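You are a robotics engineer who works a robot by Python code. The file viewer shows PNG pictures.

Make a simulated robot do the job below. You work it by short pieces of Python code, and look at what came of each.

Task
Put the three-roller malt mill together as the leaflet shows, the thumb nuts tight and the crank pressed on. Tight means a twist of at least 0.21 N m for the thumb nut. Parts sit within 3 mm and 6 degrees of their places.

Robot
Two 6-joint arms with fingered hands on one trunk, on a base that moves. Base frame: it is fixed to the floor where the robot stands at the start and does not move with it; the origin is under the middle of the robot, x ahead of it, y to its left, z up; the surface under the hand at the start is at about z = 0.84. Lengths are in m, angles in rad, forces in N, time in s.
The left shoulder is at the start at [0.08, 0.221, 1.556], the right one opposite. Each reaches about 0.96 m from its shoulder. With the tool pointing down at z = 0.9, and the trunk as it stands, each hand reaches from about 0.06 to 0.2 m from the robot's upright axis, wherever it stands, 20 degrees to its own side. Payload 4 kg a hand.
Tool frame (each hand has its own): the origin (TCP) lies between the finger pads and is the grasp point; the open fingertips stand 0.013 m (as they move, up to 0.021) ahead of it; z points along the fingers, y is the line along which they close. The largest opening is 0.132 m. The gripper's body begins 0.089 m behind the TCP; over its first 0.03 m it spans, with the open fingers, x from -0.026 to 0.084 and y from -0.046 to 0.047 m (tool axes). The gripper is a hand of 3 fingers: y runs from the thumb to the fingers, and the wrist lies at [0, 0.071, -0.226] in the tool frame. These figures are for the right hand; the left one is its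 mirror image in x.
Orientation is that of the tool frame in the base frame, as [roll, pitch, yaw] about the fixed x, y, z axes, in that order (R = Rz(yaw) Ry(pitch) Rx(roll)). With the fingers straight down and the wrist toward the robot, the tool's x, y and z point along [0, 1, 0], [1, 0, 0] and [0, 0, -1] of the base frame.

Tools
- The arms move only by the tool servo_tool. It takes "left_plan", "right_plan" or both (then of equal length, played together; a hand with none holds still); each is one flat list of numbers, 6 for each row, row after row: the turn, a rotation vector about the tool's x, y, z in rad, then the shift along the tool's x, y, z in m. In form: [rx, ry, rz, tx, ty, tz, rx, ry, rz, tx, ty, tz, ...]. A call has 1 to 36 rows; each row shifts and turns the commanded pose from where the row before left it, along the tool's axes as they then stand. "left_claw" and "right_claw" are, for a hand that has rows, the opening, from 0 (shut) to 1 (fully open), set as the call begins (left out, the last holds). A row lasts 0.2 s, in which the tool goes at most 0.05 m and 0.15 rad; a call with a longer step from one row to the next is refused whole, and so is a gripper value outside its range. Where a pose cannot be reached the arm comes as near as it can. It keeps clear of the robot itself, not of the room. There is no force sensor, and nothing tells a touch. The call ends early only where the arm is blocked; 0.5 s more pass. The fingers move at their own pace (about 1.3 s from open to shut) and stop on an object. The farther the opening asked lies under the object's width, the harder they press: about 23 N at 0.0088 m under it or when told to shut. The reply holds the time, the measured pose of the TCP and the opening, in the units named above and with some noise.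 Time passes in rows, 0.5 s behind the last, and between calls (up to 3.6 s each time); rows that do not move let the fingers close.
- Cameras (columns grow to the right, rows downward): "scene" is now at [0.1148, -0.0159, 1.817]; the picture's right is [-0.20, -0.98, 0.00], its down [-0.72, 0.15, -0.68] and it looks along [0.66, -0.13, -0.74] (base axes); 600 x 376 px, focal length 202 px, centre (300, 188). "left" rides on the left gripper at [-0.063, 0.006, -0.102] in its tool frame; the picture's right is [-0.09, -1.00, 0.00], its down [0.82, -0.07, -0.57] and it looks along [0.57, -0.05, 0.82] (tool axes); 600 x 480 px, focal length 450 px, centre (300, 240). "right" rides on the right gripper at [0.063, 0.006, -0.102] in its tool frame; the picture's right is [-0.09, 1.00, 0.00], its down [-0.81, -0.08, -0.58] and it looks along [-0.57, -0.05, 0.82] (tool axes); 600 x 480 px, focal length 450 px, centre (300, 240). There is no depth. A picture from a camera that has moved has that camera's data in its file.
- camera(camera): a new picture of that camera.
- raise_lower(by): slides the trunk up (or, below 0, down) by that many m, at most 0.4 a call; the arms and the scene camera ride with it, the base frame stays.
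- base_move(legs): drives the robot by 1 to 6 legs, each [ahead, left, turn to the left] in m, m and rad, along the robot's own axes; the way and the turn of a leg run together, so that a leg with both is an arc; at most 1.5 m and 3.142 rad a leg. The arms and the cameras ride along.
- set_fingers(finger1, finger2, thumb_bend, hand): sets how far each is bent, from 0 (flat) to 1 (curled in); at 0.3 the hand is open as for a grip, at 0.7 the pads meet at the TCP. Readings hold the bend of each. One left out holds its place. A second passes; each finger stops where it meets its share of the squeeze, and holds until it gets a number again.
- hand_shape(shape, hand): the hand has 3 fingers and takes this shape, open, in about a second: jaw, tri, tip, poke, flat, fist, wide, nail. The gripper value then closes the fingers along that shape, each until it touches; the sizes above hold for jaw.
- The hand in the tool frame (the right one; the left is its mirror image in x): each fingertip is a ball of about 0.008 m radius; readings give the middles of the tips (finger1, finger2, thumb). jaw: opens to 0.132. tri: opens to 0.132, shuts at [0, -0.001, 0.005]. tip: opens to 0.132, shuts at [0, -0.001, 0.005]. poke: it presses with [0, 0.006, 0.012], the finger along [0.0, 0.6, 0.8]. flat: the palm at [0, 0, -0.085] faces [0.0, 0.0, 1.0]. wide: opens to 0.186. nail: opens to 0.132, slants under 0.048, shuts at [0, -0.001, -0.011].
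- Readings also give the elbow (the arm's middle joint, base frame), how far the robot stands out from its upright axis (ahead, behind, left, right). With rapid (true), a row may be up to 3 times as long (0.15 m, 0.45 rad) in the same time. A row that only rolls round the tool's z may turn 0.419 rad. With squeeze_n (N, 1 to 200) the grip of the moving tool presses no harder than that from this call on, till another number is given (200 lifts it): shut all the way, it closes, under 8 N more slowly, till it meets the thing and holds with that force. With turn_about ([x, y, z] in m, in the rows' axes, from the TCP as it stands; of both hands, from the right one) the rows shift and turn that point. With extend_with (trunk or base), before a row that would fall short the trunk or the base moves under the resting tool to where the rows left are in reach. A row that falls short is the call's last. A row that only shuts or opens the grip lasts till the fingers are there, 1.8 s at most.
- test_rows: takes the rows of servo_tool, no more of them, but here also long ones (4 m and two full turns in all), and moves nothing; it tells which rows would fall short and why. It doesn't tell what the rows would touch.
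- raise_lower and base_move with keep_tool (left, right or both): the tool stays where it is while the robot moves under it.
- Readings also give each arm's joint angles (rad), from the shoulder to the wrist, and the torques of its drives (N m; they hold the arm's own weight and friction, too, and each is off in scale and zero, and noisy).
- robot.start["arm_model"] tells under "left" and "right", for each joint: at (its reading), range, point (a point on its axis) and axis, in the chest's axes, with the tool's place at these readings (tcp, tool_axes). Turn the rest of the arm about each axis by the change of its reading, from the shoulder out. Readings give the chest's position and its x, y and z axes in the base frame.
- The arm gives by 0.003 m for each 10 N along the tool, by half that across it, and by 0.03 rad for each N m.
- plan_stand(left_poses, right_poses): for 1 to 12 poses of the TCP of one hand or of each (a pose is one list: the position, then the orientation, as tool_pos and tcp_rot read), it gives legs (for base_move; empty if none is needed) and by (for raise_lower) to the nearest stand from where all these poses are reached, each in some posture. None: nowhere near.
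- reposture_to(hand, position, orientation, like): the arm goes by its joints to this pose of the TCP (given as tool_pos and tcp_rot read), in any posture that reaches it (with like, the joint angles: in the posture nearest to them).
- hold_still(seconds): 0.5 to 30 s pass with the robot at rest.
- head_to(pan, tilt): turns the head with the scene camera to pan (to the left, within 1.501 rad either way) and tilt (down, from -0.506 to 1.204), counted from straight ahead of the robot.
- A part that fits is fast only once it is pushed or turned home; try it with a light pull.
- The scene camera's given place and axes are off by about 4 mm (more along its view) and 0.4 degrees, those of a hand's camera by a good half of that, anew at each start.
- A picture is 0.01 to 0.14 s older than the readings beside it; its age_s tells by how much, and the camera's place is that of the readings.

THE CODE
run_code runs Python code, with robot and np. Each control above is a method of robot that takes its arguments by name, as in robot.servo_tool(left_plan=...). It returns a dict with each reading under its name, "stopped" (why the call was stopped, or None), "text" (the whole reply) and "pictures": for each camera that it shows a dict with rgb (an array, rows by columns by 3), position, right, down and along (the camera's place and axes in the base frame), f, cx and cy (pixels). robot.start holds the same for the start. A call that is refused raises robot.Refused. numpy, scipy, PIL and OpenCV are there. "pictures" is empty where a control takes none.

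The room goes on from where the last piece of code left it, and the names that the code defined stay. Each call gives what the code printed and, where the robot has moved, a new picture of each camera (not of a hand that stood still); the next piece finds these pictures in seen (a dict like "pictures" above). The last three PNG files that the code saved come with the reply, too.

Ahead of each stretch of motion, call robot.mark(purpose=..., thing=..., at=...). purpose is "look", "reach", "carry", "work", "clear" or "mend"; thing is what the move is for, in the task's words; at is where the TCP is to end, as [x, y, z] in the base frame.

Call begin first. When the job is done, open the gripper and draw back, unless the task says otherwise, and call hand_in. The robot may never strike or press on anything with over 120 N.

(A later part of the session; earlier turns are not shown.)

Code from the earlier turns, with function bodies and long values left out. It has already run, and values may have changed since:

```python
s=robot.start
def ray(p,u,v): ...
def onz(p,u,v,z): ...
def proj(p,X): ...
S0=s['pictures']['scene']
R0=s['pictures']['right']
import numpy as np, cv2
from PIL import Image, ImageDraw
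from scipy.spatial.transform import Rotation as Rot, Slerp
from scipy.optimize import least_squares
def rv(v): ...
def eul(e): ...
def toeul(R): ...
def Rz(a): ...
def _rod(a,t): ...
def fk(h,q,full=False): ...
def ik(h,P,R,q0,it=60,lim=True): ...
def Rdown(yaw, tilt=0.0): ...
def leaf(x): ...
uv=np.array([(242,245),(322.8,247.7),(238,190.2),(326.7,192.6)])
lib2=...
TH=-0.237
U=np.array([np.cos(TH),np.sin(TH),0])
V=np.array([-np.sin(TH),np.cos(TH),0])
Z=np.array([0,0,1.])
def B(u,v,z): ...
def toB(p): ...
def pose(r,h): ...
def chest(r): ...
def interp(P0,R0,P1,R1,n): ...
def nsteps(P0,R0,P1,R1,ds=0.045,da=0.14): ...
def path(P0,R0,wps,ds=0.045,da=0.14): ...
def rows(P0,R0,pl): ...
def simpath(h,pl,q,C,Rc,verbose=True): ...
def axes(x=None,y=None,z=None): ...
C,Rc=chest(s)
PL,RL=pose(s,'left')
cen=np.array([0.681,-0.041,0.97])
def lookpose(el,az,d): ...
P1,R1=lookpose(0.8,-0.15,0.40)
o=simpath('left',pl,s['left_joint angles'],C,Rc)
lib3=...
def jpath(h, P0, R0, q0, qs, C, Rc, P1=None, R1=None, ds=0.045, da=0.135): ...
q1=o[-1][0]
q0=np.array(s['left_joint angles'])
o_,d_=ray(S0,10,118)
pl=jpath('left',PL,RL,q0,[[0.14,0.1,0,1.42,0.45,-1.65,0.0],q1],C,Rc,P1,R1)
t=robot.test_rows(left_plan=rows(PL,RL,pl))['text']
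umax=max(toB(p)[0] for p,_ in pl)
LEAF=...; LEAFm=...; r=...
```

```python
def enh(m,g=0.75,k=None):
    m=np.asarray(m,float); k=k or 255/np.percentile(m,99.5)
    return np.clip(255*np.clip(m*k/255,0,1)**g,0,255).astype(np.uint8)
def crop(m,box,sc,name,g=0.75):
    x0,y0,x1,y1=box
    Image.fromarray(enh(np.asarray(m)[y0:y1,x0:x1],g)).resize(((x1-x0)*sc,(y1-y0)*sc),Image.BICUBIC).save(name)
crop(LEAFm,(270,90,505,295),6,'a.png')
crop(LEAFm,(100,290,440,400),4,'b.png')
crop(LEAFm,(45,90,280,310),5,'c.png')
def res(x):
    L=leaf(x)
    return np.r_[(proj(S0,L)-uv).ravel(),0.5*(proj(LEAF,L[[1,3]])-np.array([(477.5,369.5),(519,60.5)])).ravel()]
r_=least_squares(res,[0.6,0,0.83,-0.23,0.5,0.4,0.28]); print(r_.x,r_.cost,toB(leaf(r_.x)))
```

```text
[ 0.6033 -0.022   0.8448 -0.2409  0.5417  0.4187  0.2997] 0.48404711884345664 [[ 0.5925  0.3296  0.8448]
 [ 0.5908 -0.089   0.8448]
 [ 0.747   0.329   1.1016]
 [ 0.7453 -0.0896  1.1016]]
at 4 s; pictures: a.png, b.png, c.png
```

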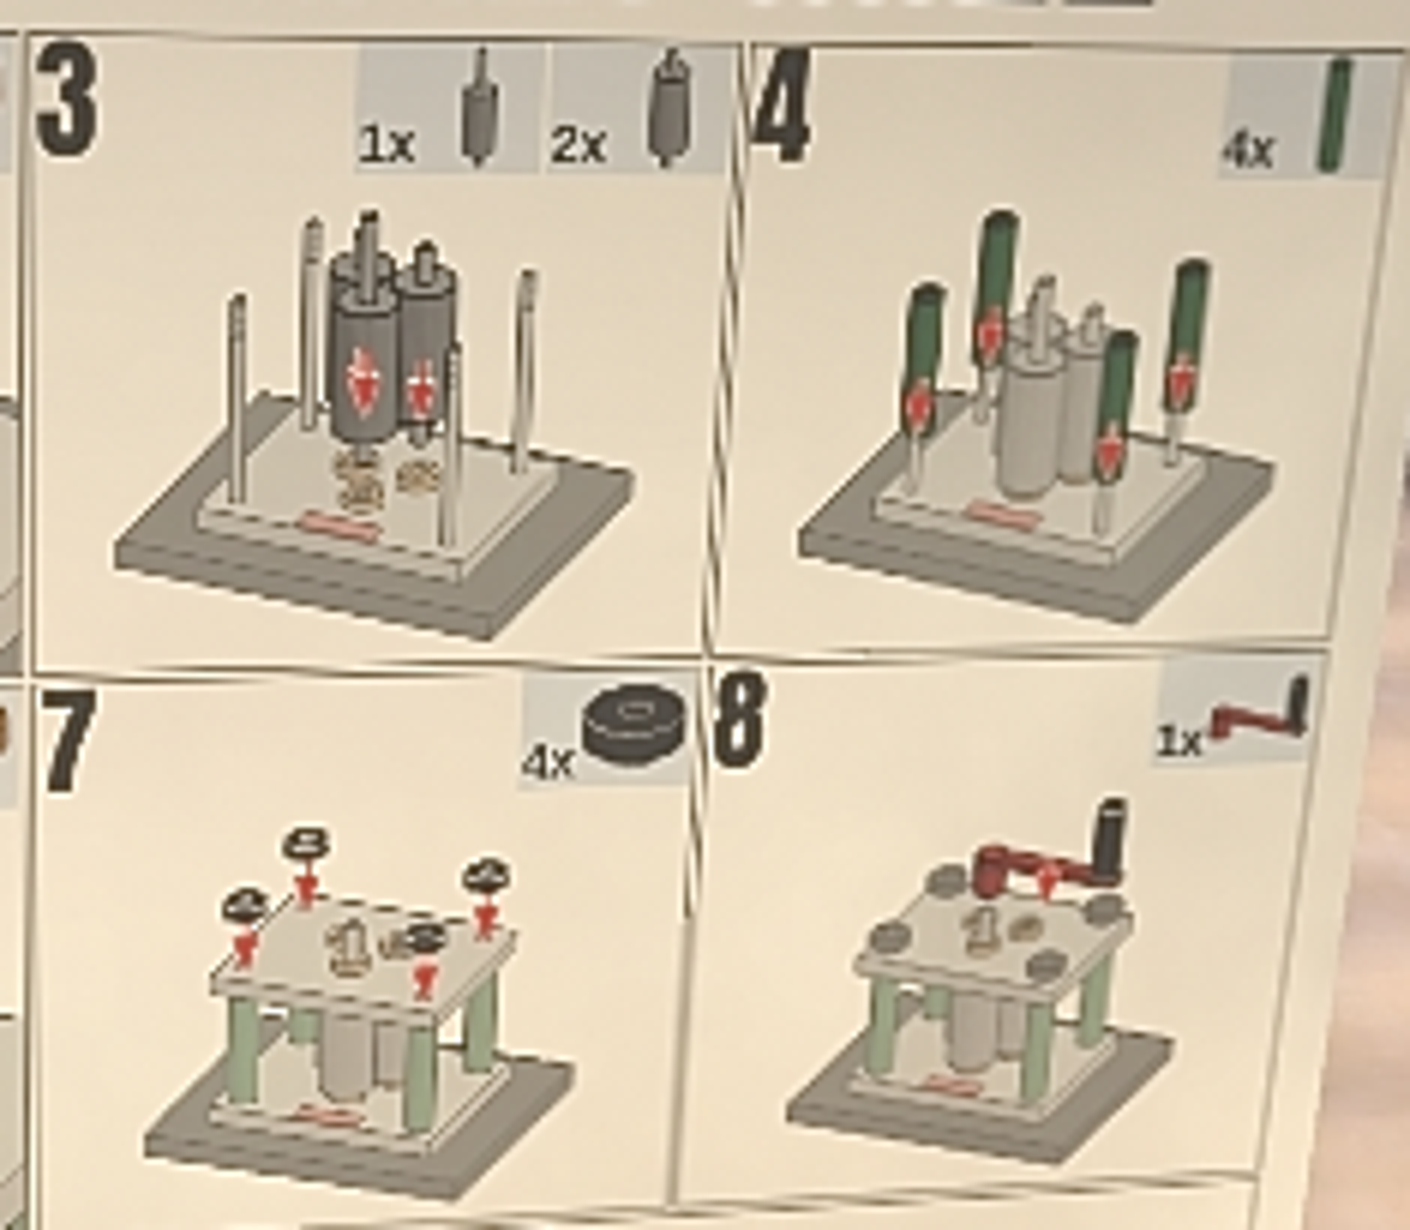

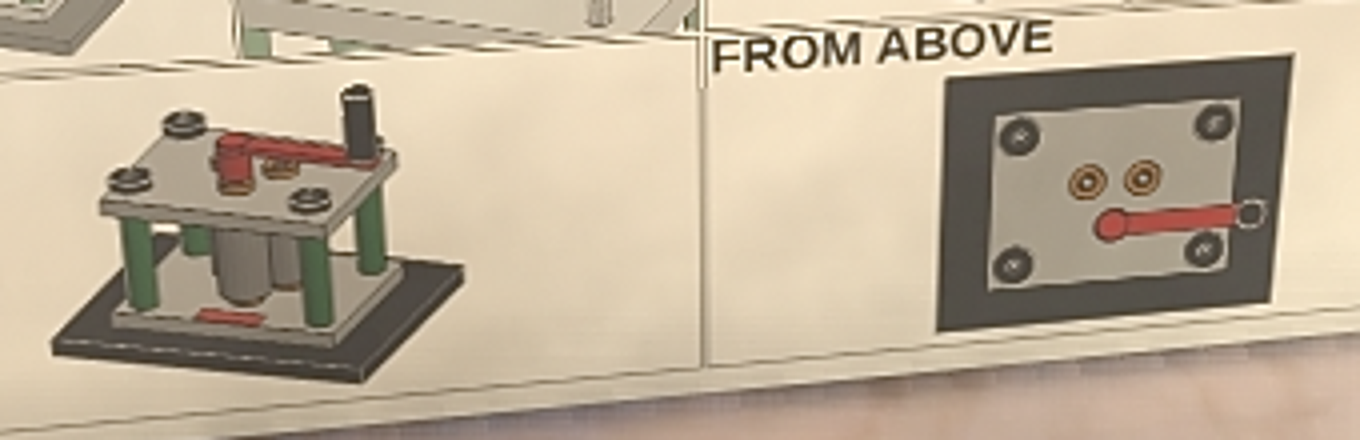

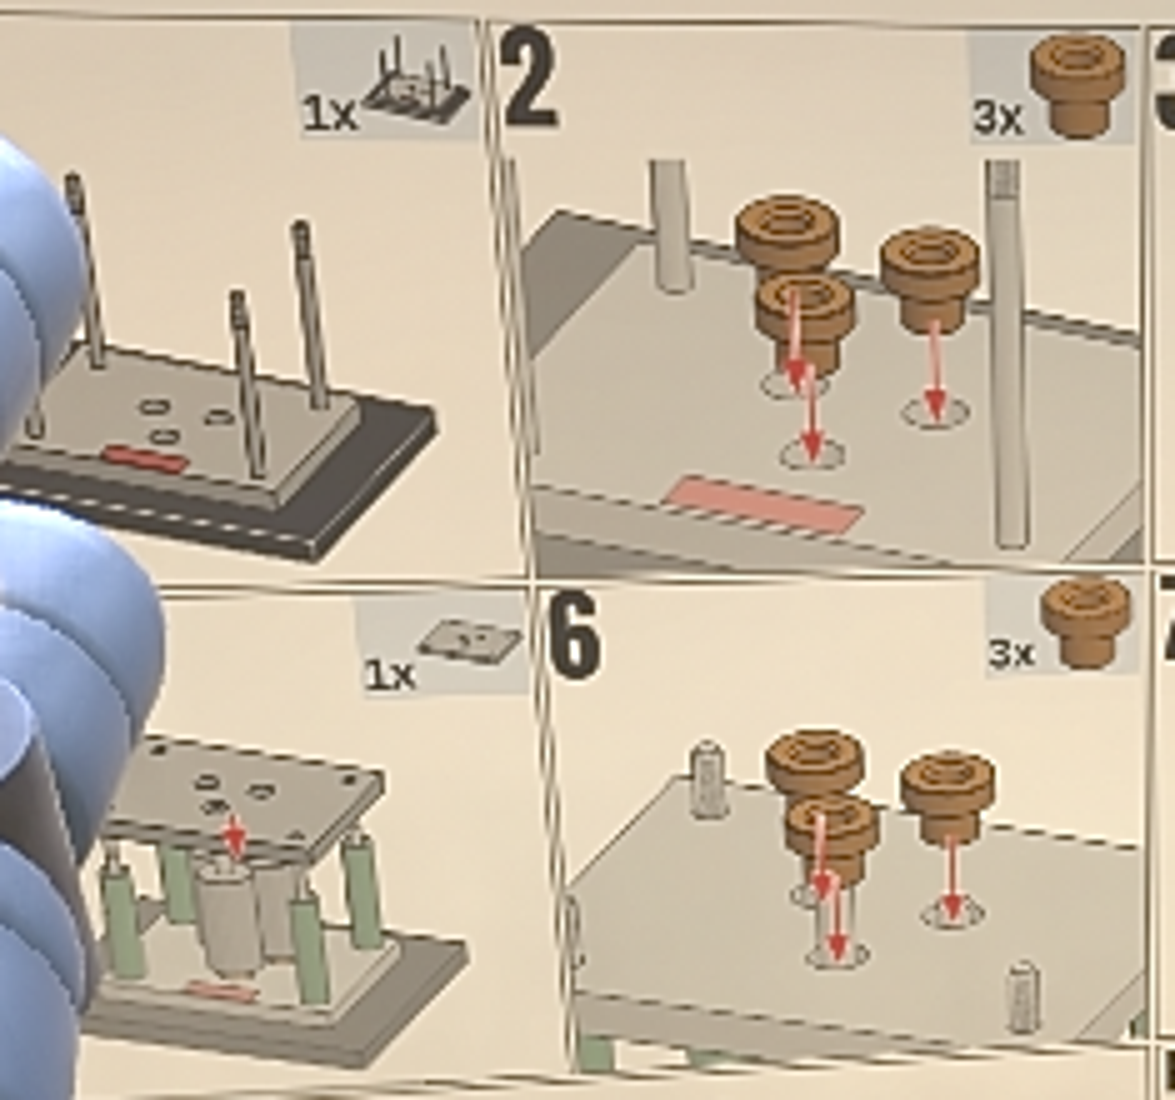

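```python
def tri(obs):
    A=np.zeros((3,3)); b=np.zeros(3)
    for p,u,v in obs:
        o,d=ray(p,u,v); M=np.eye(3)-np.outer(d,d); A+=M; b+=M@o
    X=np.linalg.solve(A,b)
    return X,[np.round(proj(p,X)-[u,v],1) for p,u,v in obs]
X,e=tri([(LEAF,225,52),(S0,281.5,173.5)]); print(toB(X),e)
for z in (0.97,0.99):
    print(z,[toB(onz(S0,u,v,z)) for u,v in [(258.5,174),(281.5,173.5),(256.8,185.5),(281,184.3)]])
print('plate',[toB(onz(S0,u,v,0.86)) for u,v in [(256.5,185.3),(286,185)]])
print('dark',[toB(onz(S0,u,v,0.85)) for u,v in [(254.5,184),(291,184)]])
print('bush',toB(onz(LEAF,527,149,0.87)),toB(onz(LEAF,563,184,0.87)),'nut',toB(onz(LEAF,582,159,0.865)),'board corner',toB(onz(LEAF,506,146,0.85)))
for n,(u,v) in dict(b1=(397.5,199.3),b2=(423,224),b3=(442.5,226),b4=(416,238),n1=(383.7,215),n2=(399.3,212.6),n3=(408,227.3)).items(): print(n,toB(onz(S0,u,v,0.865)))
for n,(u,v) in dict(r1=(413,204),r2=(430,205),r3=(447,207),s1=(415,217.5),s2=(428.5,218.5),s3=(443,220),s4=(457,222),FR=(485,259.5),FL=(357,245.5)).items(): print(n,toB(onz(S0,u,v,0.853)))
for z in (0.86,0.87,0.88):
    H=np.array([toB(onz(R0,u,v,z)) for u,v in [(270,307),(459,338),(375,476),(231,459),(292,400),(360,387),(340,428)]]); print(z,H[:,:2].ravel(),np.linalg.norm(H[0]-H[1]),np.linalg.norm(H[0]-H[3]),np.linalg.norm(H[4]-H[5]),np.linalg.norm(H[4]-H[6]),np.linalg.norm(H[6]-H[5]))
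X,e=tri([(R0,375,476),(S0,396.2,222.6)]); print(toB(X),e)
X,e=tri([(R0,483,410),(S0,383.7,215)]); print(toB(X),e)
```

```text
[0.9851 0.1561 0.9914] [array([2.3, 0.9]), array([-0.5, -0.2])]
0.97 [array([0.9964, 0.2955, 0.97  ]), array([1.0061, 0.1566, 0.97  ]), array([0.901 , 0.2885, 0.97  ]), array([0.9157, 0.1505, 0.97  ])]
0.99 [array([0.9756, 0.2888, 0.99  ]), array([0.9851, 0.1532, 0.99  ]), array([0.8824, 0.282 , 0.99  ]), array([0.8968, 0.1472, 0.99  ])]
plate [array([1.0047, 0.3267, 0.86  ]), array([1.0146, 0.1354, 0.86  ])]
dark [array([1.0252, 0.3454, 0.85  ]), array([1.0343, 0.1045, 0.85  ])]
bush [ 0.942 -0.315  0.87 ] [ 0.8545 -0.3283  0.87  ] nut [ 0.9216 -0.4046  0.865 ] board corner [ 0.9787 -0.305   0.85  ]
b1 [ 0.9163 -0.5523  0.865 ]
b2 [ 0.7445 -0.6418  0.865 ]
b3 [ 0.7356 -0.7434  0.865 ]
b4 [ 0.6569 -0.5736  0.865 ]
n1 [ 0.7967 -0.4405  0.865 ]
n2 [ 0.8169 -0.5342  0.865 ]
n3 [ 0.7203 -0.5527  0.865 ]
r1 [ 0.893  -0.6423  0.853 ]
r2 [ 0.8891 -0.7419  0.853 ]
r3 [ 0.8777 -0.8372  0.853 ]
s1 [ 0.7946 -0.6206  0.853 ]
s2 [ 0.7906 -0.695   0.853 ]
s3 [ 0.7835 -0.7729  0.853 ]
s4 [ 0.7729 -0.8455  0.853 ]
FR [ 0.5586 -0.8774  0.853 ]
FL [ 0.6092 -0.2635  0.853 ]
0.86 [ 0.6468 -0.3669  0.7603 -0.3757  0.7487 -0.5375  0.634  -0.5289  0.6703 -0.4494  0.7123 -0.4293  0.7084 -0.4766] 0.11379254451465402 0.16258711026213668 0.046573910566814675 0.04680511021395375 0.04749992000420535
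0.87 [ 0.6464 -0.3573  0.7537 -0.3657  0.7427 -0.5187  0.6342 -0.5106  0.6686 -0.4354  0.7083 -0.4164  0.7046 -0.4611] 0.10763826952738256 0.15379386470983078 0.04405504033605134 0.04427373594602782 0.044930968138104425
0.88 [ 0.6459 -0.3477  0.7471 -0.3556  0.7368 -0.4999  0.6345 -0.4923  0.6669 -0.4213  0.7043 -0.4034  0.7008 -0.4456] 0.10148399454011067 0.14500061915752496 0.041536170105287956 0.0417423616781014 0.042362016272003596
[ 0.7322 -0.4847  0.8883] [array([0.4, 0.3]), array([0. , 0.1])]
[ 0.802  -0.4438  0.8582] [array([-0.6, -0.2]), array([-0., -0.])]
at 4 s; pictures: none, as the robot has not moved
```

```python
# window sill line
def plane(p,a,b):
    o,d1=ray(p,*a); _,d2=ray(p,*b); n=np.cross(d1,d2); n/=np.linalg.norm(n); return n,n@o
n1,c1=plane(S0,(234,159),(392,162.5)); n2,c2=plane(LEAF,(0,6),(600,30))
print('sill',toB(np.linalg.solve(np.array([n1,n2,V]),[c1,c2,0.0])))
print('bench back',toB(onz(LEAF,560,113,0.84)),toB(onz(S0,300,177.5,0.84)))
lib4=r'''
def Ryaw(a):  # tool z down, tool y at angle a (deg) from U, CCW
    a=np.radians(a); return axes(y=U*np.cos(a)+V*np.sin(a),z=-Z)
def segdist(a,b,c,d):
    t=np.linspace(0,1,25)[:,None]; A=a+(b-a)*t
    w=d-c; k=np.clip((A-c)@w/(w@w),0,1)[:,None]
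    return np.linalg.norm(A-(c+k*w),axis=1).min()
LT0,LT1=B(0.747,0.33,1.102),B(0.745,-0.09,1.102)
def stand(u,v,hd,zc): return B(u,v,zc),Rz(TH+np.radians(hd))
def solve(h,P,R,C,Rc,seeds):
    best=None
    for q0 in seeds:
        q,e=ik(h,Rc.T@(P-C)+np.array([0,0,0.005]),Rc.T@R,q0,it=80)
        if best is None or e<best[1]-1e-4: best=(q,e)
        if e<2e-4: break
    q,e=best
    p,r,pts,ax=fk(h,q,True); el=Rc@pts[2]+C; wr=Rc@pts[4]+C
    return q,e,segdist(el,wr,LT0,LT1)
'''
exec(lib4)
SEEDS=[[0,0.6,0,0.7,0.8,-1.0,-2.0],[0,0.6,0,0.7,-0.8,-1.0,2.0]]
for v0,hd,zc in [(0.0,35,1.48),(0.0,35,1.43),(-0.08,35,1.43),(-0.08,35,1.38),(0.08,35,1.5)]:
    C_,Rc_=stand(0.19,v0,hd,zc); print('stand',v0,hd,zc)
    for name,P in dict(hole=B(0.947,0.24,0.875),rodFL=B(0.98,0.289,0.93),nutFL=B(0.98,0.289,0.975),b1=B(0.916,-0.552,0.865),b3=B(0.735,-0.743,0.865),b4=B(0.657,-0.574,0.865),r3=B(0.878,-0.837,0.93),s4=B(0.773,-0.845,0.92)).items():
        out=[]
        for a in (-170,-140,-110,-80,80,110,140,170):
            q,e,cl=solve('right',P,Ryaw(a),C_,Rc_,SEEDS)
            out.append(f'{a}:'+('--  ' if e>1e-3 else f'{q[3]:.2f}/{cl:.3f}'))
        print('  ',name,' '.join(out))
```

```text
sill [1.1021 0.     0.996 ]
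bench back [ 1.1027 -0.484   0.84  ] [1.1078 0.0477 0.84  ]
stand 0.0 35 1.48
   hole -170:--   -140:0.37/0.078 -110:--   -80:--   80:--   110:--   140:--   170:--  
   rodFL -170:--   -140:--   -110:--   -80:--   80:--   110:--   140:--   170:--  
   nutFL -170:--   -140:0.21/0.173 -110:--   -80:--   80:--   110:--   140:--   170:--  
   b1 -170:--   -140:--   -110:--   -80:--   80:--   110:--   140:--   170:--  
   b3 -170:--   -140:--   -110:--   -80:--   80:--   110:--   140:--   170:--  
   b4 -170:1.25/0.356 -140:1.07/0.366 -110:0.87/0.373 -80:--   80:1.36/0.317 110:1.43/0.329 140:1.42/0.342 170:1.34/0.351
   r3 -170:--   -140:--   -110:--   -80:--   80:--   110:--   140:--   170:--  
   s4 -170:--   -140:--   -110:--   -80:--   80:--   110:--   140:--   170:--  
stand 0.0 35 1.43
   hole -170:0.71/0.039 -140:0.76/0.038 -110:0.61/0.057 -80:--   80:--   110:--   140:--   170:0.52/0.053
   rodFL -170:--   -140:0.12/0.139 -110:--   -80:--   80:--   110:--   140:--   170:--  
   nutFL -170:0.54/0.133 -140:--   -110:0.41/0.153 -80:--   80:--   110:--   140:--   170:--  
   b1 -170:0.44/0.315 -140:--   -110:--   -80:--   80:--   110:0.63/0.260 140:--   170:0.67/0.289
   b3 -170:--   -140:--   -110:--   -80:--   80:--   110:0.44/0.391 140:0.36/0.414 170:--  
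   b4 -170:1.40/0.355 -140:1.24/0.360 -110:--   -80:--   80:1.51/0.317 110:1.58/0.330 140:1.57/0.343 170:1.49/0.351
   r3 -170:--   -140:--   -110:--   -80:--   80:--   110:--   140:--   170:--  
   s4 -170:--   -140:--   -110:--   -80:--   80:--   110:--   140:--   170:--  
stand -0.08 35 1.43
   hole -170:--   -140:--   -110:--   -80:--   80:--   110:--   140:--   170:--  
   rodFL -170:--   -140:--   -110:--   -80:--   80:--   110:--   140:--   170:--  
   nutFL -170:--   -140:--   -110:--   -80:--   80:--   110:--   140:--   170:--  
   b1 -170:0.95/0.324 -140:0.69/0.344 -110:--   -80:--   80:0.74/0.283 110:0.97/0.285 140:1.07/0.298 170:1.04/0.314
   b3 -170:0.75/0.445 -140:--   -110:--   -80:--   80:0.93/0.385 110:1.05/0.389 140:1.05/0.403 170:0.92/0.425
   b4 -170:1.66/0.384 -140:1.54/0.386 -110:--   -80:--   80:1.71/0.349 110:1.78/0.361 140:1.79/0.373 170:1.73/0.381
   r3 -170:--   -140:--   -110:--   -80:--   80:--   110:--   140:--   170:--  
   s4 -170:--   -140:--   -110:--   -80:--   80:--   110:--   140:--   170:--  
stand -0.08 35 1.38
   hole -170:--   -140:--   -110:--   -80:--   80:--   110:--   140:--   170:--  
   rodFL -170:--   -140:--   -110:--   -80:--   80:--   110:--   140:--   170:--  
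   nutFL -170:--   -140:--   -110:--   -80:--   80:--   110:--   140:--   170:--  
   b1 -170:1.12/0.321 -140:0.91/0.333 -110:0.54/0.351 -80:--   80:0.94/0.274 110:1.13/0.283 140:1.22/0.299 170:1.20/0.314
   b3 -170:0.95/0.435 -140:0.62/0.462 -110:--   -80:--   80:1.10/0.382 110:1.20/0.389 140:1.20/0.403 170:1.09/0.421
   b4 -170:1.78/0.392 -140:1.66/0.394 -110:--   -80:--   80:1.83/0.354 110:1.90/0.366 140:1.91/0.379 170:1.85/0.389
   r3 -170:--   -140:--   -110:--   -80:--   80:--   110:--   140:--   170:--  
   s4 -170:--   -140:--   -110:--   -80:--   80:--   110:0.55/0.456 140:0.52/0.473 170:--  
stand 0.08 35 1.5
   hole -170:0.72/0.053 -140:0.74/0.056 -110:0.53/0.080 -80:--   80:--   110:--   140:--   170:0.59/0.061
   rodFL -170:0.47/0.120 -140:0.53/0.120 -110:--   -80:--   80:--   110:--   140:--   170:--  
   nutFL -170:0.75/0.132 -140:0.79/0.131 -110:0.61/0.152 -80:--   80:--   110:--   140:--   170:0.61/0.143
   b1 -170:--   -140:--   -110:--   -80:--   80:--   110:--   140:--   170:--  
   b3 -170:--   -140:--   -110:--   -80:--   80:--   110:--   140:--   170:--  
   b4 -170:0.72/0.357 -140:--   -110:--   -80:--   80:0.97/0.298 110:1.06/0.309 140:1.04/0.324 170:0.90/0.341
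   r3 -170:--   -140:--   -110:--   -80:--   80:--   110:--   140:--   170:--  
   s4 -170:--   -140:--   -110:--   -80:--   80:--   110:--   140:--   170:--
at 4 s; pictures: none, as the robot has not moved
```

```python
mc=np.array([0.935,0.218]); ma=np.radians(4)
def M(a,b,z): 
    return B(mc[0]+a*np.cos(ma)-b*np.sin(ma),mc[1]+a*np.sin(ma)+b*np.cos(ma),z)
rods=[M(a,b,0.97) for a in(-.046,.046) for b in (-.068,.068)]
holes=dict(A=M(-0.023,0,0.876),B=M(0.0115,0.02,0.876),C=M(0.0115,-0.02,0.876))
def boxd(p,lo,hi): return np.linalg.norm(np.maximum(0,np.maximum(np.array(lo)-p,p-np.array(hi))))
def rodclear(P,R):
    d=[]
    for r_ in rods:
        p=(R.T@(r_-P))[:2]
        d.append(min(boxd(p,(-.028,-.047),(.028,.047)),boxd(p,(0.0,-.016),(.084,.028)))-0.004)
    return min(d)
for n,P in holes.items():
    print(n,' '.join(f'{a}:{rodclear(P,Ryaw(a))*1000:.0f}' for a in range(60,301,10)))
SEEDP=[[0,0.6,0,0.7,-0.8,-1.0,2.0]]
for v0,hd,zc in [(0.12,45,1.50),(0.2,45,1.50),(0.28,45,1.50),(0.28,45,1.53),(0.28,55,1.53),(0.35,55,1.53)]:
    C_,Rc_=stand(0.19,v0,hd,zc); print('stand',v0,hd,zc)
    for name,P in holes.items():
        out=[]
        for a in (80,95,110,125,140,155,170,185):
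            q,e,cl=solve('right',P,Ryaw(a),C_,Rc_,SEEDP)
            out.append(f'{a}:'+('--  ' if e>1e-3 else f'{q[3]:.2f}/{cl:.3f}/{q[6]:.1f}'))
        print('  ',name,' '.join(out))
```

```text
A 60:12 70:17 80:13 90:15 100:14 110:14 120:19 130:18 140:11 150:-1 160:-4 170:-4 180:-4 190:-2 200:9 210:14 220:8 230:9 240:7 250:5 260:13 270:15 280:14 290:14 300:13
B 60:-4 70:-4 80:1 90:0 100:7 110:14 120:18 130:22 140:16 150:17 160:16 170:13 180:17 190:8 200:5 210:1 220:3 230:7 240:8 250:7 260:4 270:0 280:7 290:14 300:8
C 60:14 70:17 80:13 90:6 100:1 110:5 120:-2 130:-4 140:-4 150:-4 160:0 170:6 180:13 190:9 200:-0 210:-4 220:-4 230:-4 240:-4 250:-2 260:6 270:6 280:1 290:5 300:7
stand 0.12 45 1.5
   A 80:0.57/0.081/-0.9 95:0.74/0.062/-1.1 110:0.87/0.047/-1.4 125:--   140:--   155:--   170:--   185:--  
   B 80:--   95:--   110:0.48/0.087/-1.2 125:--   140:--   155:--   170:--   185:--  
   C 80:--   95:0.43/0.099/-1.1 110:0.68/0.071/-1.3 125:--   140:--   155:--   170:--   185:--  
stand 0.2 45 1.5
   A 80:0.86/0.056/-1.1 95:0.97/0.043/-1.3 110:1.08/0.033/-1.5 125:--   140:--   155:--   170:--   185:--  
   B 80:0.46/0.101/-0.9 95:0.68/0.075/-1.2 110:0.84/0.057/-1.4 125:--   140:--   155:--   170:--   185:--  
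   C 80:0.61/0.087/-1.0 95:0.78/0.067/-1.3 110:0.91/0.051/-1.5 125:--   140:--   155:--   170:--   185:--  
stand 0.28 45 1.5
   A 80:1.00/0.044/-1.2 95:1.10/0.034/-1.4 110:1.19/0.027/-1.6 125:--   140:--   155:--   170:--   185:--  
   B 80:0.74/0.073/-1.1 95:0.88/0.057/-1.4 110:1.00/0.044/-1.6 125:--   140:--   155:--   170:--   185:--  
   C 80:0.78/0.070/-1.2 95:0.92/0.054/-1.4 110:1.03/0.042/-1.6 125:--   140:--   155:--   170:--   185:--  
stand 0.28 45 1.53
   A 80:0.86/0.063/-1.1 95:0.97/0.051/-1.4 110:1.07/0.041/-1.6 125:--   140:--   155:--   170:--   185:--  
   B 80:0.51/0.104/-1.0 95:0.71/0.080/-1.3 110:0.85/0.063/-1.5 125:--   140:--   155:--   170:--   185:--  
   C 80:0.58/0.098/-1.1 95:0.75/0.076/-1.3 110:0.89/0.061/-1.6 125:--   140:--   155:--   170:--   185:--  
stand 0.28 55 1.53
   A 80:0.99/0.054/-1.2 95:1.09/0.044/-1.4 110:1.17/0.036/-1.7 125:1.25/0.030/-1.9 140:--   155:--   170:--   185:1.38/0.022/3.0
   B 80:0.74/0.083/-1.1 95:0.88/0.066/-1.4 110:0.99/0.053/-1.6 125:1.08/0.044/-1.8 140:--   155:--   170:--   185:--  
   C 80:0.77/0.081/-1.2 95:0.90/0.065/-1.4 110:1.01/0.053/-1.7 125:1.10/0.044/-1.9 140:--   155:--   170:--   185:1.24/0.031/2.9
stand 0.35 55 1.53
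   A 80:1.02/0.052/-1.3 95:1.11/0.042/-1.6 110:1.19/0.035/-1.8 125:1.26/0.030/-2.0 140:--   155:--   170:--   185:1.35/0.022/2.8
   B 80:0.80/0.077/-1.3 95:0.93/0.062/-1.5 110:1.03/0.050/-1.7 125:1.12/0.042/-2.0 140:--   155:--   170:--   185:1.24/0.031/2.9
   C 80:0.78/0.080/-1.3 95:0.91/0.064/-1.5 110:1.02/0.052/-1.8 125:1.10/0.043/-2.0 140:--   155:--   170:--   185:1.20/0.033/2.7
at 4 s; pictures: none, as the robot has not moved
```

```python
SEEDP=[[0,0.6,0,0.7,-0.8,-1.0,-1.5],[0,0.6,0,0.7,0.8,-1.0,-1.5]]
C_,Rc_=stand(0.19,0.2,45,1.53)
for z in (0.876,1.08):
  for a in (60,80,95,110,125,140,155,170,185,200):
    P=holes['C'].copy(); P[2]=z
    q,e,cl=solve('right',P,Ryaw(a),C_,Rc_,SEEDP); print(z,a,q,round(e,4),round(cl,3))
for v0,hd,zc in [(0.12,45,1.52),(0.2,45,1.53),(0.2,45,1.556),(0.26,45,1.556),(0.26,45,1.585)]:
    C_,Rc_=stand(0.19,v0,hd,zc); print('stand',v0,hd,zc)
    for name,P in holes.items():
        out=[]
        for a in (70,80,95,110,125,140,155,170,185):
            q,e,cl=solve('right',P,Ryaw(a),C_,Rc_,SEEDP)
            out.append(f'{a}:'+('--  ' if e>1e-3 else f'{q[3]:.2f}/{cl:.3f}'))
        print('  ',name,' '.join(out))
```

```text
0.876 60 [ 0.5142  0.9065  0.      0.1062 -0.4595 -1.55   -0.6351] 0.0207 0.152
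0.876 80 [ 0.4898  0.8226  0.      0.2499 -0.6154 -1.4594 -0.9075] 0.0025 0.129
0.876 95 [ 0.4787  0.659   0.      0.564  -0.6863 -1.4435 -1.1837] 0.0 0.094
0.876 110 [ 0.4757  0.5555  0.      0.7484 -0.7212 -1.3449 -1.428 ] 0.0 0.072
0.876 125 [ 0.4816  0.4757  0.      0.8823 -0.7145 -1.2139 -1.6696] 0.0 0.057
0.876 140 [ 0.4968  0.4115  0.      0.985  -0.6592 -1.0705 -1.9278] 0.0001 0.047
0.876 155 [ 0.5209  0.3631  0.      1.0592 -0.5449 -0.931  -2.2217] 0.0 0.041
0.876 170 [ 0.5525  0.3304  0.      1.1082 -0.3587 -0.8177 -2.5725] 0.0 0.037
0.876 185 [ 0.5889  0.3149  0.      1.1311 -0.1046 -0.7563 -2.9829] 0.0001 0.035
0.876 200 [ 0.6282  0.3332  0.      1.1185  0.173  -0.7731 -3.002 ] 0.1295 0.042
1.08 60 [ 0.5063  0.6849  0.      1.1459 -0.6265 -2.0071 -1.0732] 0.0991 0.175
1.08 80 [ 0.4881  0.6175  0.      1.2478 -0.7264 -2.0071 -1.4033] 0.034 0.164
1.08 95 [ 0.4782  0.5655  0.      1.3351 -0.7481 -1.9633 -1.6277] 0.0 0.158
1.08 110 [ 0.4752  0.514   0.      1.4214 -0.7274 -1.8253 -1.8421] 0.0 0.154
1.08 125 [ 0.481   0.465   0.      1.5017 -0.6667 -1.6896 -2.0561] 0.0001 0.152
1.08 140 [ 0.4962  0.4217  0.      1.5709 -0.5678 -1.5636 -2.2783] 0.0 0.15
1.08 155 [ 0.5202  0.3864  0.      1.626  -0.4323 -1.4565 -2.5157] 0.0 0.15
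1.08 170 [ 0.5517  0.3618  0.      1.6638 -0.2645 -1.3788 -2.7713] 0.0 0.15
1.08 185 [ 0.5881  0.3503  0.      1.6816 -0.0742 -1.3401 -3.002 ] 0.0124 0.149
1.08 200 [ 0.6263  0.3632  0.      1.6706  0.1228 -1.3492 -3.002 ] 0.0985 0.149
stand 0.12 45 1.52
   A 70:--   80:0.26/0.110 95:0.59/0.077 110:0.77/0.058 125:0.90/0.045 140:1.01/0.036 155:1.09/0.030 170:1.15/0.026 185:1.19/0.025
   B 70:--   80:--   95:--   110:--   125:0.55/0.080 140:0.74/0.061 155:0.86/0.050 170:0.94/0.044 185:1.00/0.041
   C 70:--   80:--   95:--   110:0.51/0.090 125:0.72/0.068 140:0.86/0.054 155:0.96/0.045 170:1.02/0.040 185:1.06/0.037
stand 0.2 45 1.53
   A 70:0.58/0.090 80:0.68/0.077 95:0.82/0.061 110:0.94/0.048 125:1.05/0.039 140:1.13/0.032 155:1.20/0.027 170:1.24/0.025 185:1.27/0.024
   B 70:--   80:--   95:0.38/0.109 110:0.65/0.080 125:0.81/0.062 140:0.92/0.050 155:1.01/0.043 170:1.07/0.038 185:1.10/0.037
   C 70:--   80:--   95:0.56/0.094 110:0.75/0.072 125:0.88/0.057 140:0.98/0.047 155:1.06/0.041 170:1.11/0.037 185:1.13/0.035
stand 0.2 45 1.556
   A 70:--   80:0.42/0.104 95:0.65/0.079 110:0.80/0.063 125:0.92/0.051 140:1.02/0.042 155:1.09/0.036 170:1.14/0.033 185:1.16/0.032
   B 70:--   80:--   95:--   110:0.33/0.109 125:0.63/0.080 140:0.78/0.066 155:0.88/0.056 170:0.94/0.050 185:0.98/0.048
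   C 70:--   80:--   95:--   110:0.54/0.094 125:0.73/0.074 140:0.85/0.062 155:0.94/0.053 170:0.99/0.049 185:1.02/0.047
stand 0.26 45 1.556
   A 70:0.53/0.100 80:0.65/0.085 95:0.80/0.068 110:0.92/0.055 125:1.02/0.045 140:1.10/0.038 155:1.16/0.033 170:1.20/0.031 185:--  
   B 70:--   80:--   95:0.36/0.115 110:0.64/0.085 125:0.79/0.069 140:0.90/0.057 155:0.98/0.050 170:1.03/0.046 185:--  
   C 70:--   80:--   95:0.49/0.105 110:0.70/0.081 125:0.84/0.066 140:0.94/0.056 155:1.00/0.049 170:1.04/0.046 185:--  
stand 0.26 45 1.585
   A 70:--   80:--   95:0.57/0.090 110:0.74/0.071 125:0.87/0.058 140:0.96/0.049 155:1.02/0.043 170:1.06/0.040 185:--  
   B 70:--   80:--   95:--   110:--   125:0.56/0.090 140:0.72/0.074 155:0.81/0.065 170:0.87/0.059 185:--  
   C 70:--   80:--   95:--   110:0.38/0.111 125:0.63/0.086 140:0.76/0.072 155:0.85/0.064 170:0.89/0.059 185:--
at 4 s; pictures: none, as the robot has not moved
```

```python
def armgeo(P,R,C,Rc,h='right'):
    # quick analytic elbow/wrist, elbow down
    S=C+Rc@np.array([0.0747,-0.2208,0.0]); W=P+R@np.array([0,0.0707,-0.2256])+np.array([0,0,0.005])
    L1,L2=0.3767,0.3441; d=np.linalg.norm(W-S)
    if d>L1+L2: return None
    flex=np.pi-np.arccos((L1**2+L2**2-d*d)/(2*L1*L2))
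    e=(W-S)/d; dn=-Z+e*e[2]; dn/=np.linalg.norm(dn)
    a=(L1**2+d*d-L2**2)/(2*d); E=S+e*a+dn*np.sqrt(max(0,L1**2-a*a))
    f=(W-E)/L2; j6=np.arccos(f@(R@np.array([0,-0.6385,0.7697])))
    return flex,segdist(E,W,LT0,LT1),j6,d
for name,yaws in dict(A=[70,90,110,125],B=[110,125,140],C=[70,80,90]).items():
  for a in yaws:
    out=[]
    for zc in (1.42,1.46,1.50,1.54,1.58):
        best=None
        for v0 in np.arange(-0.1,0.36,0.01):
            C_,Rc_=stand(0.19,v0,45,zc)
            g=armgeo(holes[name],Ryaw(a),C_,Rc_)
            if g and g[0]>0.45 and (best is None or g[1]>best[1]):
                P=holes[name].copy(); P[2]=1.02
                best=(v0,g[1],armgeo(P,Ryaw(a),C_,Rc_)[2])
        out.append(f'{zc}: '+('--' if best is None else 'v%.2f cl%.3f j6 %.2f'%best))
    print(name,a,' | '.join(out))
```

```text
A 70 1.42: v0.06 cl0.054 j6 2.27 | 1.46: v0.11 cl0.062 j6 2.20 | 1.5: v0.17 cl0.073 j6 2.12 | 1.54: v0.26 cl0.084 j6 1.99 | 1.58: --
A 90 1.42: v0.03 cl0.048 j6 2.11 | 1.46: v0.07 cl0.058 j6 2.05 | 1.5: v0.12 cl0.067 j6 1.97 | 1.54: v0.19 cl0.076 j6 1.86 | 1.58: v0.32 cl0.084 j6 1.67
A 110 1.42: v-0.00 cl0.040 j6 1.94 | 1.46: v0.03 cl0.052 j6 1.88 | 1.5: v0.08 cl0.058 j6 1.80 | 1.54: v0.13 cl0.069 j6 1.71 | 1.58: v0.22 cl0.074 j6 1.57
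A 125 1.42: v-0.03 cl0.037 j6 1.80 | 1.46: v-0.00 cl0.048 j6 1.74 | 1.5: v0.04 cl0.056 j6 1.67 | 1.54: v0.10 cl0.060 j6 1.58 | 1.58: v0.17 cl0.067 j6 1.46
B 110 1.42: v0.06 cl0.050 j6 1.88 | 1.46: v0.10 cl0.061 j6 1.82 | 1.5: v0.16 cl0.068 j6 1.73 | 1.54: v0.23 cl0.079 j6 1.61 | 1.58: --
B 125 1.42: v0.03 cl0.046 j6 1.74 | 1.46: v0.07 cl0.055 j6 1.68 | 1.5: v0.12 cl0.064 j6 1.60 | 1.54: v0.18 cl0.074 j6 1.50 | 1.58: v0.29 cl0.081 j6 1.33
B 140 1.42: v-0.00 cl0.043 j6 1.60 | 1.46: v0.04 cl0.051 j6 1.54 | 1.5: v0.08 cl0.062 j6 1.47 | 1.54: v0.14 cl0.069 j6 1.37 | 1.58: v0.23 cl0.075 j6 1.24
C 70 1.42: v0.11 cl0.060 j6 2.20 | 1.46: v0.17 cl0.072 j6 2.12 | 1.5: v0.27 cl0.084 j6 1.99 | 1.54: -- | 1.58: --
C 80 1.42: v0.09 cl0.057 j6 2.13 | 1.46: v0.14 cl0.070 j6 2.05 | 1.5: v0.22 cl0.081 j6 1.94 | 1.54: -- | 1.58: --
C 90 1.42: v0.07 cl0.054 j6 2.05 | 1.46: v0.12 cl0.065 j6 1.98 | 1.5: v0.18 cl0.079 j6 1.88 | 1.54: v0.31 cl0.088 j6 1.70 | 1.58: --
at 4 s; pictures: none, as the robot has not moved
```

```python
print('shelf edge',toB(onz(S0,113,222,1.19)),toB(onz(S0,2,355,1.19)))
rr=[robot.camera(camera='right') for i in range(4)]
print(list(rr[0].keys()))
for x in rr: print(x.get('right_tool_pos'),x.get('right_tcp_rot'),x['pictures']['right']['position'],x['pictures']['right']['along'])
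C,Rc=chest(r)
qL=np.array(r['left_joint angles']); PL,RL=pose(r,'left')
qv=[-0.35,-0.55,0,1.75,0.9,-1.2,0.3]; qe=[-0.6,-0.3,0,1.0,0.5,-0.6,0.2]
plL=jpath('left',PL,RL,qL,[qv,qe],C,Rc)
HP=np.array([[x,y,z] for x in(-.084,.028) for y in(-.084,.084) for z in(-.12,.013)])
oo=simpath('left',plL,qL,C,Rc)
print([round(max(toB(P+HP@R.T)[:,0]),2) for P,R in plL])
print(plL[-1])
print(robot.test_rows(left_plan=rows(PL,RL,plL))['text'])
# right hover pose for b6 as seen from the future stand
Cf,Rf=stand(0.19,0.05,45,1.556)
Ph,Rh=B(0.8545,-0.328,1.0),Ryaw(115)
Pn=C+Rc@(Rf.T@(Ph-Cf)); Rn=Rc@Rf.T@Rh
qR=np.array(r['right_joint angles']); PR,RR=pose(r,'right')
qh,e,_=solve('right',Pn,Rn,C,Rc,SEEDP); print(qh,e,toB(Pn))
plR=jpath('right',PR,RR,qR,[qh],C,Rc,Pn,Rn)
oo=simpath('right',plR,qR,C,Rc)
print(robot.test_rows(right_plan=rows(PR,RR,plR))['text'])
```

```text
shelf edge [0.4959 0.7066 1.19  ] [0.121  0.7246 1.19  ]
['stopped', 'text', 'taken', 'pictures']
None None [ 0.5756 -0.335   1.0447] [-0.056  -0.5726 -0.818 ]
None None [ 0.5756 -0.335   1.0447] [-0.056  -0.5726 -0.818 ]
None None [ 0.5756 -0.335   1.0447] [-0.056  -0.5726 -0.818 ]
None None [ 0.5756 -0.335   1.0447] [-0.056  -0.5726 -0.818 ]
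[0.462 0.128 1.137] [-0.21 -0.38  0.    2.1   1.2  -1.01  0.48] 0.0 el [-0.08  0.23  1.19] wr [0.26 0.24 1.21]
[0.443 0.118 1.102] [-0.22 -0.41  0.    2.06  1.16 -1.05  0.46] 0.0 el [-0.09  0.23  1.2 ] wr [0.25 0.24 1.19]
[0.419 0.109 1.066] [-0.24 -0.43  0.    2.03  1.13 -1.09  0.43] 0.0 el [-0.1   0.23  1.2 ] wr [0.24 0.23 1.17]
[0.395 0.101 1.033] [-0.25 -0.46  0.    1.99  1.09 -1.12  0.41] 0.0 el [-0.11  0.23  1.2 ] wr [0.23 0.23 1.15]
[0.37  0.095 1.001] [-0.27 -0.48  0.    1.95  1.06 -1.15  0.39] 0.0 el [-0.12  0.24  1.21] wr [0.22 0.23 1.13]
[0.34  0.091 0.967] [-0.28 -0.51  0.    1.91  1.02 -1.18  0.37] 0.0 el [-0.12  0.24  1.21] wr [0.21 0.22 1.11]
[0.312 0.088 0.936] [-0.3  -0.52  0.    1.86  0.98 -1.2   0.35] 0.0 el [-0.13  0.24  1.21] wr [0.19 0.22 1.1 ]
[0.284 0.087 0.907] [-0.32 -0.54  0.    1.81  0.94 -1.21  0.33] 0.0 el [-0.13  0.24  1.21] wr [0.18 0.22 1.08]
[0.256 0.088 0.875] [-0.34 -0.54  0.    1.75  0.89 -1.22  0.31] 0.0 el [-0.14  0.25  1.21] wr [0.17 0.22 1.06]
[0.228 0.092 0.842] [-0.37 -0.54  0.    1.68  0.84 -1.21  0.29] 0.0 el [-0.14  0.25  1.21] wr [0.16 0.21 1.04]
[0.202 0.099 0.811] [-0.39 -0.53  0.    1.6   0.79 -1.19  0.27] 0.0 el [-0.13  0.26  1.21] wr [0.14 0.21 1.01]
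[0.178 0.109 0.777] [-0.42 -0.52  0.    1.5   0.73 -1.15  0.25] 0.0 el [-0.13  0.26  1.21] wr [0.13 0.21 0.99]
[0.162 0.125 0.741] [-0.46 -0.49  0.    1.38  0.65 -1.07  0.22] 0.0 el [-0.12  0.26  1.21] wr [0.12 0.21 0.96]
[0.168 0.14  0.709] [-0.5  -0.44  0.    1.24  0.58 -0.93  0.2 ] 0.0 el [-0.1   0.26  1.2 ] wr [0.12 0.21 0.93]
[0.197 0.146 0.692] [-0.54 -0.37  0.    1.11  0.53 -0.77  0.19] 0.0 el [-0.07  0.26  1.19] wr [0.12 0.2  0.92]
[0.236 0.145 0.688] [-0.58 -0.3   0.    1.02  0.49 -0.63  0.19] 0.0001 el [-0.05  0.26  1.19] wr [0.14 0.19 0.9 ]
[np.float64(0.51), np.float64(0.5), np.float64(0.49), np.float64(0.47), np.float64(0.45), np.float64(0.43), np.float64(0.41), np.float64(0.38), np.float64(0.36), np.float64(0.33), np.float64(0.31), np.float64(0.29), np.float64(0.27), np.float64(0.27), np.float64(0.29), np.float64(0.32)]
(array([0.2634, 0.0861, 0.6876]), array([[-0.0087,  0.7854,  0.6189],
       [ 0.9509,  0.198 , -0.2379],
       [-0.3094,  0.5864, -0.7486]]))
every row is in reach
left fingertips at the last pose, as now bent (base frame): [[0.328, 0.089, 0.732], [0.328, 0.112, 0.725], [0.21, 0.071, 0.641]]
[ 1.2471  0.2558  0.      1.504  -0.4446 -1.2142 -2.4308] 1.7499583462618267e-05 [ 0.3709 -0.6698  0.9982]
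[ 0.652 -0.287  0.94 ] [ 0.38  0.64  0.    0.74 -0.24 -1.95 -0.51] 0.0 el [ 0.38 -0.24  1.28] wr [ 0.7  -0.28  1.18]
[ 0.653 -0.322  0.94 ] [ 0.47  0.6   0.    0.82 -0.26 -1.88 -0.69] 0.0 el [ 0.36 -0.25  1.27] wr [ 0.69 -0.33  1.18]
[ 0.648 -0.359  0.942] [ 0.55  0.56  0.    0.89 -0.28 -1.81 -0.87] 0.0001 el [ 0.35 -0.27  1.26] wr [ 0.67 -0.37  1.18]
[ 0.636 -0.4    0.945] [ 0.63  0.52  0.    0.97 -0.3  -1.74 -1.07] 0.0001 el [ 0.33 -0.28  1.25] wr [ 0.64 -0.41  1.19]
[ 0.619 -0.438  0.95 ] [ 0.72  0.49  0.    1.04 -0.32 -1.67 -1.25] 0.0001 el [ 0.31 -0.29  1.24] wr [ 0.61 -0.45  1.19]
[ 0.596 -0.475  0.954] [ 0.79  0.45  0.    1.11 -0.34 -1.6  -1.43] 0.0 el [ 0.3  -0.3   1.23] wr [ 0.59 -0.48  1.2 ]
[ 0.571 -0.509  0.959] [ 0.87  0.42  0.    1.18 -0.36 -1.54 -1.59] 0.0 el [ 0.28 -0.31  1.23] wr [ 0.56 -0.51  1.2 ]
[ 0.541 -0.543  0.964] [ 0.94  0.39  0.    1.24 -0.37 -1.48 -1.75] 0.0 el [ 0.26 -0.31  1.22] wr [ 0.52 -0.53  1.2 ]
[ 0.51  -0.573  0.969] [ 1.01  0.36  0.    1.3  -0.39 -1.42 -1.9 ] 0.0 el [ 0.25 -0.31  1.22] wr [ 0.49 -0.55  1.21]
[ 0.477 -0.6    0.975] [ 1.07  0.33  0.    1.35 -0.4  -1.37 -2.04] 0.0 el [ 0.23 -0.31  1.21] wr [ 0.47 -0.57  1.21]
[ 0.443 -0.625  0.982] [ 1.13  0.31  0.    1.4  -0.42 -1.31 -2.17] 0.0 el [ 0.22 -0.31  1.21] wr [ 0.44 -0.58  1.22]
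[ 0.407 -0.649  0.989] [ 1.19  0.28  0.    1.46 -0.43 -1.26 -2.3 ] 0.0 el [ 0.21 -0.31  1.21] wr [ 0.41 -0.59  1.22]
[ 0.371 -0.67   0.998] [ 1.25  0.26  0.    1.5  -0.44 -1.21 -2.43] 0.0 el [ 0.2  -0.31  1.2 ] wr [ 0.38 -0.6   1.23]
every row is in reach
right fingertips at the last pose, as now bent (base frame): [[0.216, -0.664, 0.993], [0.239, -0.672, 0.993], [0.176, -0.808, 0.994]]
at 4 s; pictures: scene
```

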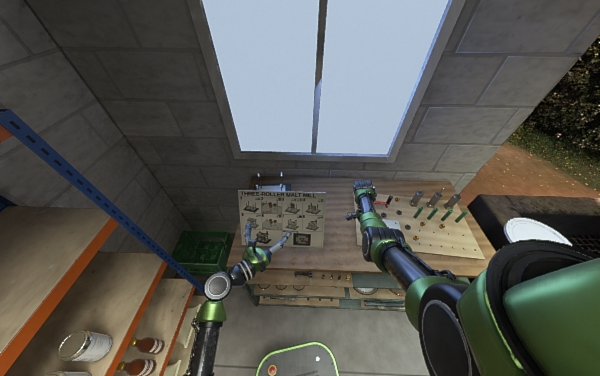

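```python
lib5=r'''
ST={}
def upd(r):
    ST['r']=r
    return r
def brief(r=None):
    r=r or ST['r']; P,R=pose(r,'right'); xy=r['robot x, y, heading']
    yaw=np.degrees(np.arctan2(R[:,1]@V,R[:,1]@U))
    print('t',r['time_s'],'stopped',r['stopped'],'TCP',toB(P),'yaw %.1f'%yaw,'z',toB(R[:,2]),'w',r['right_grip_width'])
    print('  q',r['right_joint angles'],'tau',r['right_joint torques'],'base',toB([xy[0],xy[1],0])[:2],'hd %.1f'%np.degrees(xy[2]-TH),'chest z',r['chest position'][2])
def padrows(a,n): return a+[0.0]*(6*n-len(a))
def leg_to(u,v,hd,r=None):
    r=r or ST['r']; x,y,h=r['robot x, y, heading']
    d=(Rz(-h)@(B(u,v,0)-np.array([x,y,0])))[:2]; t=TH+np.radians(hd)-h
    if abs(t)>1e-3:
        A=np.array([[np.sin(t),-(1-np.cos(t))],[1-np.cos(t),np.sin(t)]])/t; d=np.linalg.solve(A,d)
    return [float(d[0]),float(d[1]),float(t)]
'''
exec(lib5); upd(r)
qe=[-0.6,-0.36,0,1.0,0.5,-0.7,0.2]
plL=jpath('left',PL,RL,qL,[[-0.38,-0.45,0,1.62,0.88,-0.95,0.33],qe],C,Rc)
print([round(float(max(toB(P+HP@R.T)[:,0])),2) for P,R in plL],plL[-1][0])
Pn,Rn=B(0.76,-0.33,1.01),Ryaw(115)
qh,e,_=solve('right',Pn,Rn,C,Rc,SEEDP)
plR=jpath('right',PR,RR,qR,[qh],C,Rc,Pn,Rn)
n=max(len(plL),len(plR))
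oo=simpath('right',plR,qR,C,Rc)
a,b=padrows(rows(PL,RL,plL),n),padrows(rows(PR,RR,plR),n)
t=robot.test_rows(left_plan=a,right_plan=b)['text']; print(t)
if 'fall short' not in t and min(p[2] for p,_ in plR)>0.935:
    robot.mark(purpose='reach',thing='first bush',at=[float(x) for x in Pn])
    r=upd(robot.servo_tool(left_plan=a,right_plan=b,left_claw=0.3,right_claw=0.36)); brief(); print(r['text'])
```

```text
[0.52, 0.51, 0.5, 0.49, 0.48, 0.46, 0.44, 0.42, 0.39, 0.37, 0.34, 0.31, 0.28, 0.26] [0.1978 0.1177 0.6686]
[ 0.661 -0.255  0.944] [ 0.31  0.68  0.    0.68 -0.25 -1.95 -0.46] 0.0 el [ 0.39 -0.22  1.29] wr [ 0.72 -0.24  1.18]
[ 0.674 -0.255  0.946] [ 0.31  0.68  0.    0.69 -0.28 -1.89 -0.58] 0.0 el [ 0.39 -0.22  1.29] wr [ 0.72 -0.24  1.18]
[ 0.686 -0.255  0.949] [ 0.32  0.68  0.    0.71 -0.31 -1.83 -0.7 ] 0.0 el [ 0.39 -0.22  1.29] wr [ 0.72 -0.24  1.19]
[ 0.697 -0.257  0.953] [ 0.32  0.68  0.    0.72 -0.34 -1.77 -0.82] 0.0 el [ 0.39 -0.22  1.29] wr [ 0.72 -0.25  1.19]
[ 0.707 -0.259  0.957] [ 0.32  0.68  0.    0.74 -0.37 -1.71 -0.95] 0.0 el [ 0.39 -0.22  1.29] wr [ 0.72 -0.25  1.2 ]
[ 0.715 -0.263  0.962] [ 0.33  0.68  0.    0.75 -0.4  -1.65 -1.07] 0.0 el [ 0.39 -0.22  1.29] wr [ 0.72 -0.25  1.2 ]
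[ 0.722 -0.267  0.967] [ 0.33  0.68  0.    0.76 -0.43 -1.6  -1.19] 0.0 el [ 0.39 -0.22  1.29] wr [ 0.72 -0.25  1.21]
[ 0.728 -0.272  0.972] [ 0.33  0.68  0.    0.78 -0.46 -1.54 -1.3 ] 0.0 el [ 0.39 -0.22  1.29] wr [ 0.73 -0.25  1.21]
[ 0.734 -0.279  0.977] [ 0.33  0.68  0.    0.79 -0.49 -1.48 -1.42] 0.0 el [ 0.39 -0.22  1.29] wr [ 0.73 -0.26  1.22]
[ 0.74  -0.287  0.983] [ 0.34  0.68  0.    0.8  -0.52 -1.43 -1.54] 0.0 el [ 0.39 -0.22  1.29] wr [ 0.73 -0.26  1.22]
[ 0.745 -0.296  0.989] [ 0.34  0.68  0.    0.82 -0.55 -1.37 -1.65] 0.0 el [ 0.39 -0.23  1.29] wr [ 0.73 -0.26  1.23]
[ 0.75  -0.307  0.995] [ 0.34  0.68  0.    0.83 -0.57 -1.31 -1.77] 0.0 el [ 0.39 -0.23  1.29] wr [ 0.73 -0.26  1.23]
[ 0.755 -0.318  1.002] [ 0.35  0.68  0.    0.84 -0.6  -1.26 -1.88] 0.0 el [ 0.39 -0.23  1.29] wr [ 0.73 -0.26  1.24]
[ 0.76 -0.33  1.01] [ 0.35  0.68  0.    0.86 -0.63 -1.2  -1.99] 0.0 el [ 0.39 -0.23  1.29] wr [ 0.73 -0.27  1.24]
every row is in reach
left fingertips at the last pose, as now bent (base frame): [[0.268, 0.117, 0.703], [0.267, 0.14, 0.697], [0.138, 0.107, 0.629]]
right fingertips at the last pose, as now bent (base frame): [[0.634, -0.428, 1.006], [0.657, -0.423, 1.006], [0.675, -0.572, 1.008]]
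t 8.5 stopped None TCP [ 0.7588 -0.3296  1.0118] yaw 114.8 z [ 0.0028 -0.0038 -1.    ] w 0.0481
  q [0.351, 0.66, 0.0, 0.894, -0.628, -1.211, -1.993] tau [-2.51, 16.09, -1.77, 7.07, -0.31, -0.03, 0.15] base [-0.0005  0.0009] hd 13.3 chest z 1.5549
time_s: 8.5
left_tool_pos: [0.1998, 0.1172, 0.6694]
left_tcp_rot: [2.621, 0.262, 1.589]
left_grip_width: 0.039
left_shape: jaw
left_bend: [0.58, 0.58, 0.58]
left_fingertips: [[-0.0117, 0.0275, 0.0049], [0.0119, 0.0281, 0.0049], [0.0006, -0.0286, 0.0041]]
left_joint angles: [-0.59, -0.349, 0.0, 0.986, 0.501, -0.696, 0.19]
left_joint torques: [0.03, -3.24, -0.85, 3.39, 0.19, 0.11, 0.32]
left_elbow: [0.0033, 0.2727, 1.1882]
right_tool_pos: [0.6602, -0.4985, 1.0118]
right_tcp_rot: [-3.137, 0.001, -2.946]
right_grip_width: 0.0481
right_shape: jaw
right_bend: [0.56, 0.56, 0.55]
right_fingertips: [[0.012, 0.0303, 0.0052], [-0.0114, 0.0308, 0.0048], [0.0008, -0.0321, 0.0032]]
right_joint angles: [0.351, 0.66, 0.0, 0.894, -0.628, -1.211, -1.993]
right_joint torques: [-2.51, 16.09, -1.77, 7.07, -0.31, -0.03, 0.15]
right_elbow: [0.3222, -0.3113, 1.2845]
left joints allow a turn about the tool's z of: [2.269, -1.396]
right joints allow a turn about the tool's z of: [0.524, -0.698]
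trunk travel left (down, up): [-0.808, 0.032]
robot x, y, heading: [-0.0003, 0.001, -0.004]
stands out: [0.705, 0.29, 0.351, 0.57]
chest position: [0.0026, -0.0006, 1.5549]
chest axes: [[1.0, 0.0, -0.0018], [0.0, 1.0, 0.0006], [0.0018, -0.0006, 1.0]]
head pan, tilt: [-0.199, 0.826]
at 8 s; pictures: scene, right, left
```

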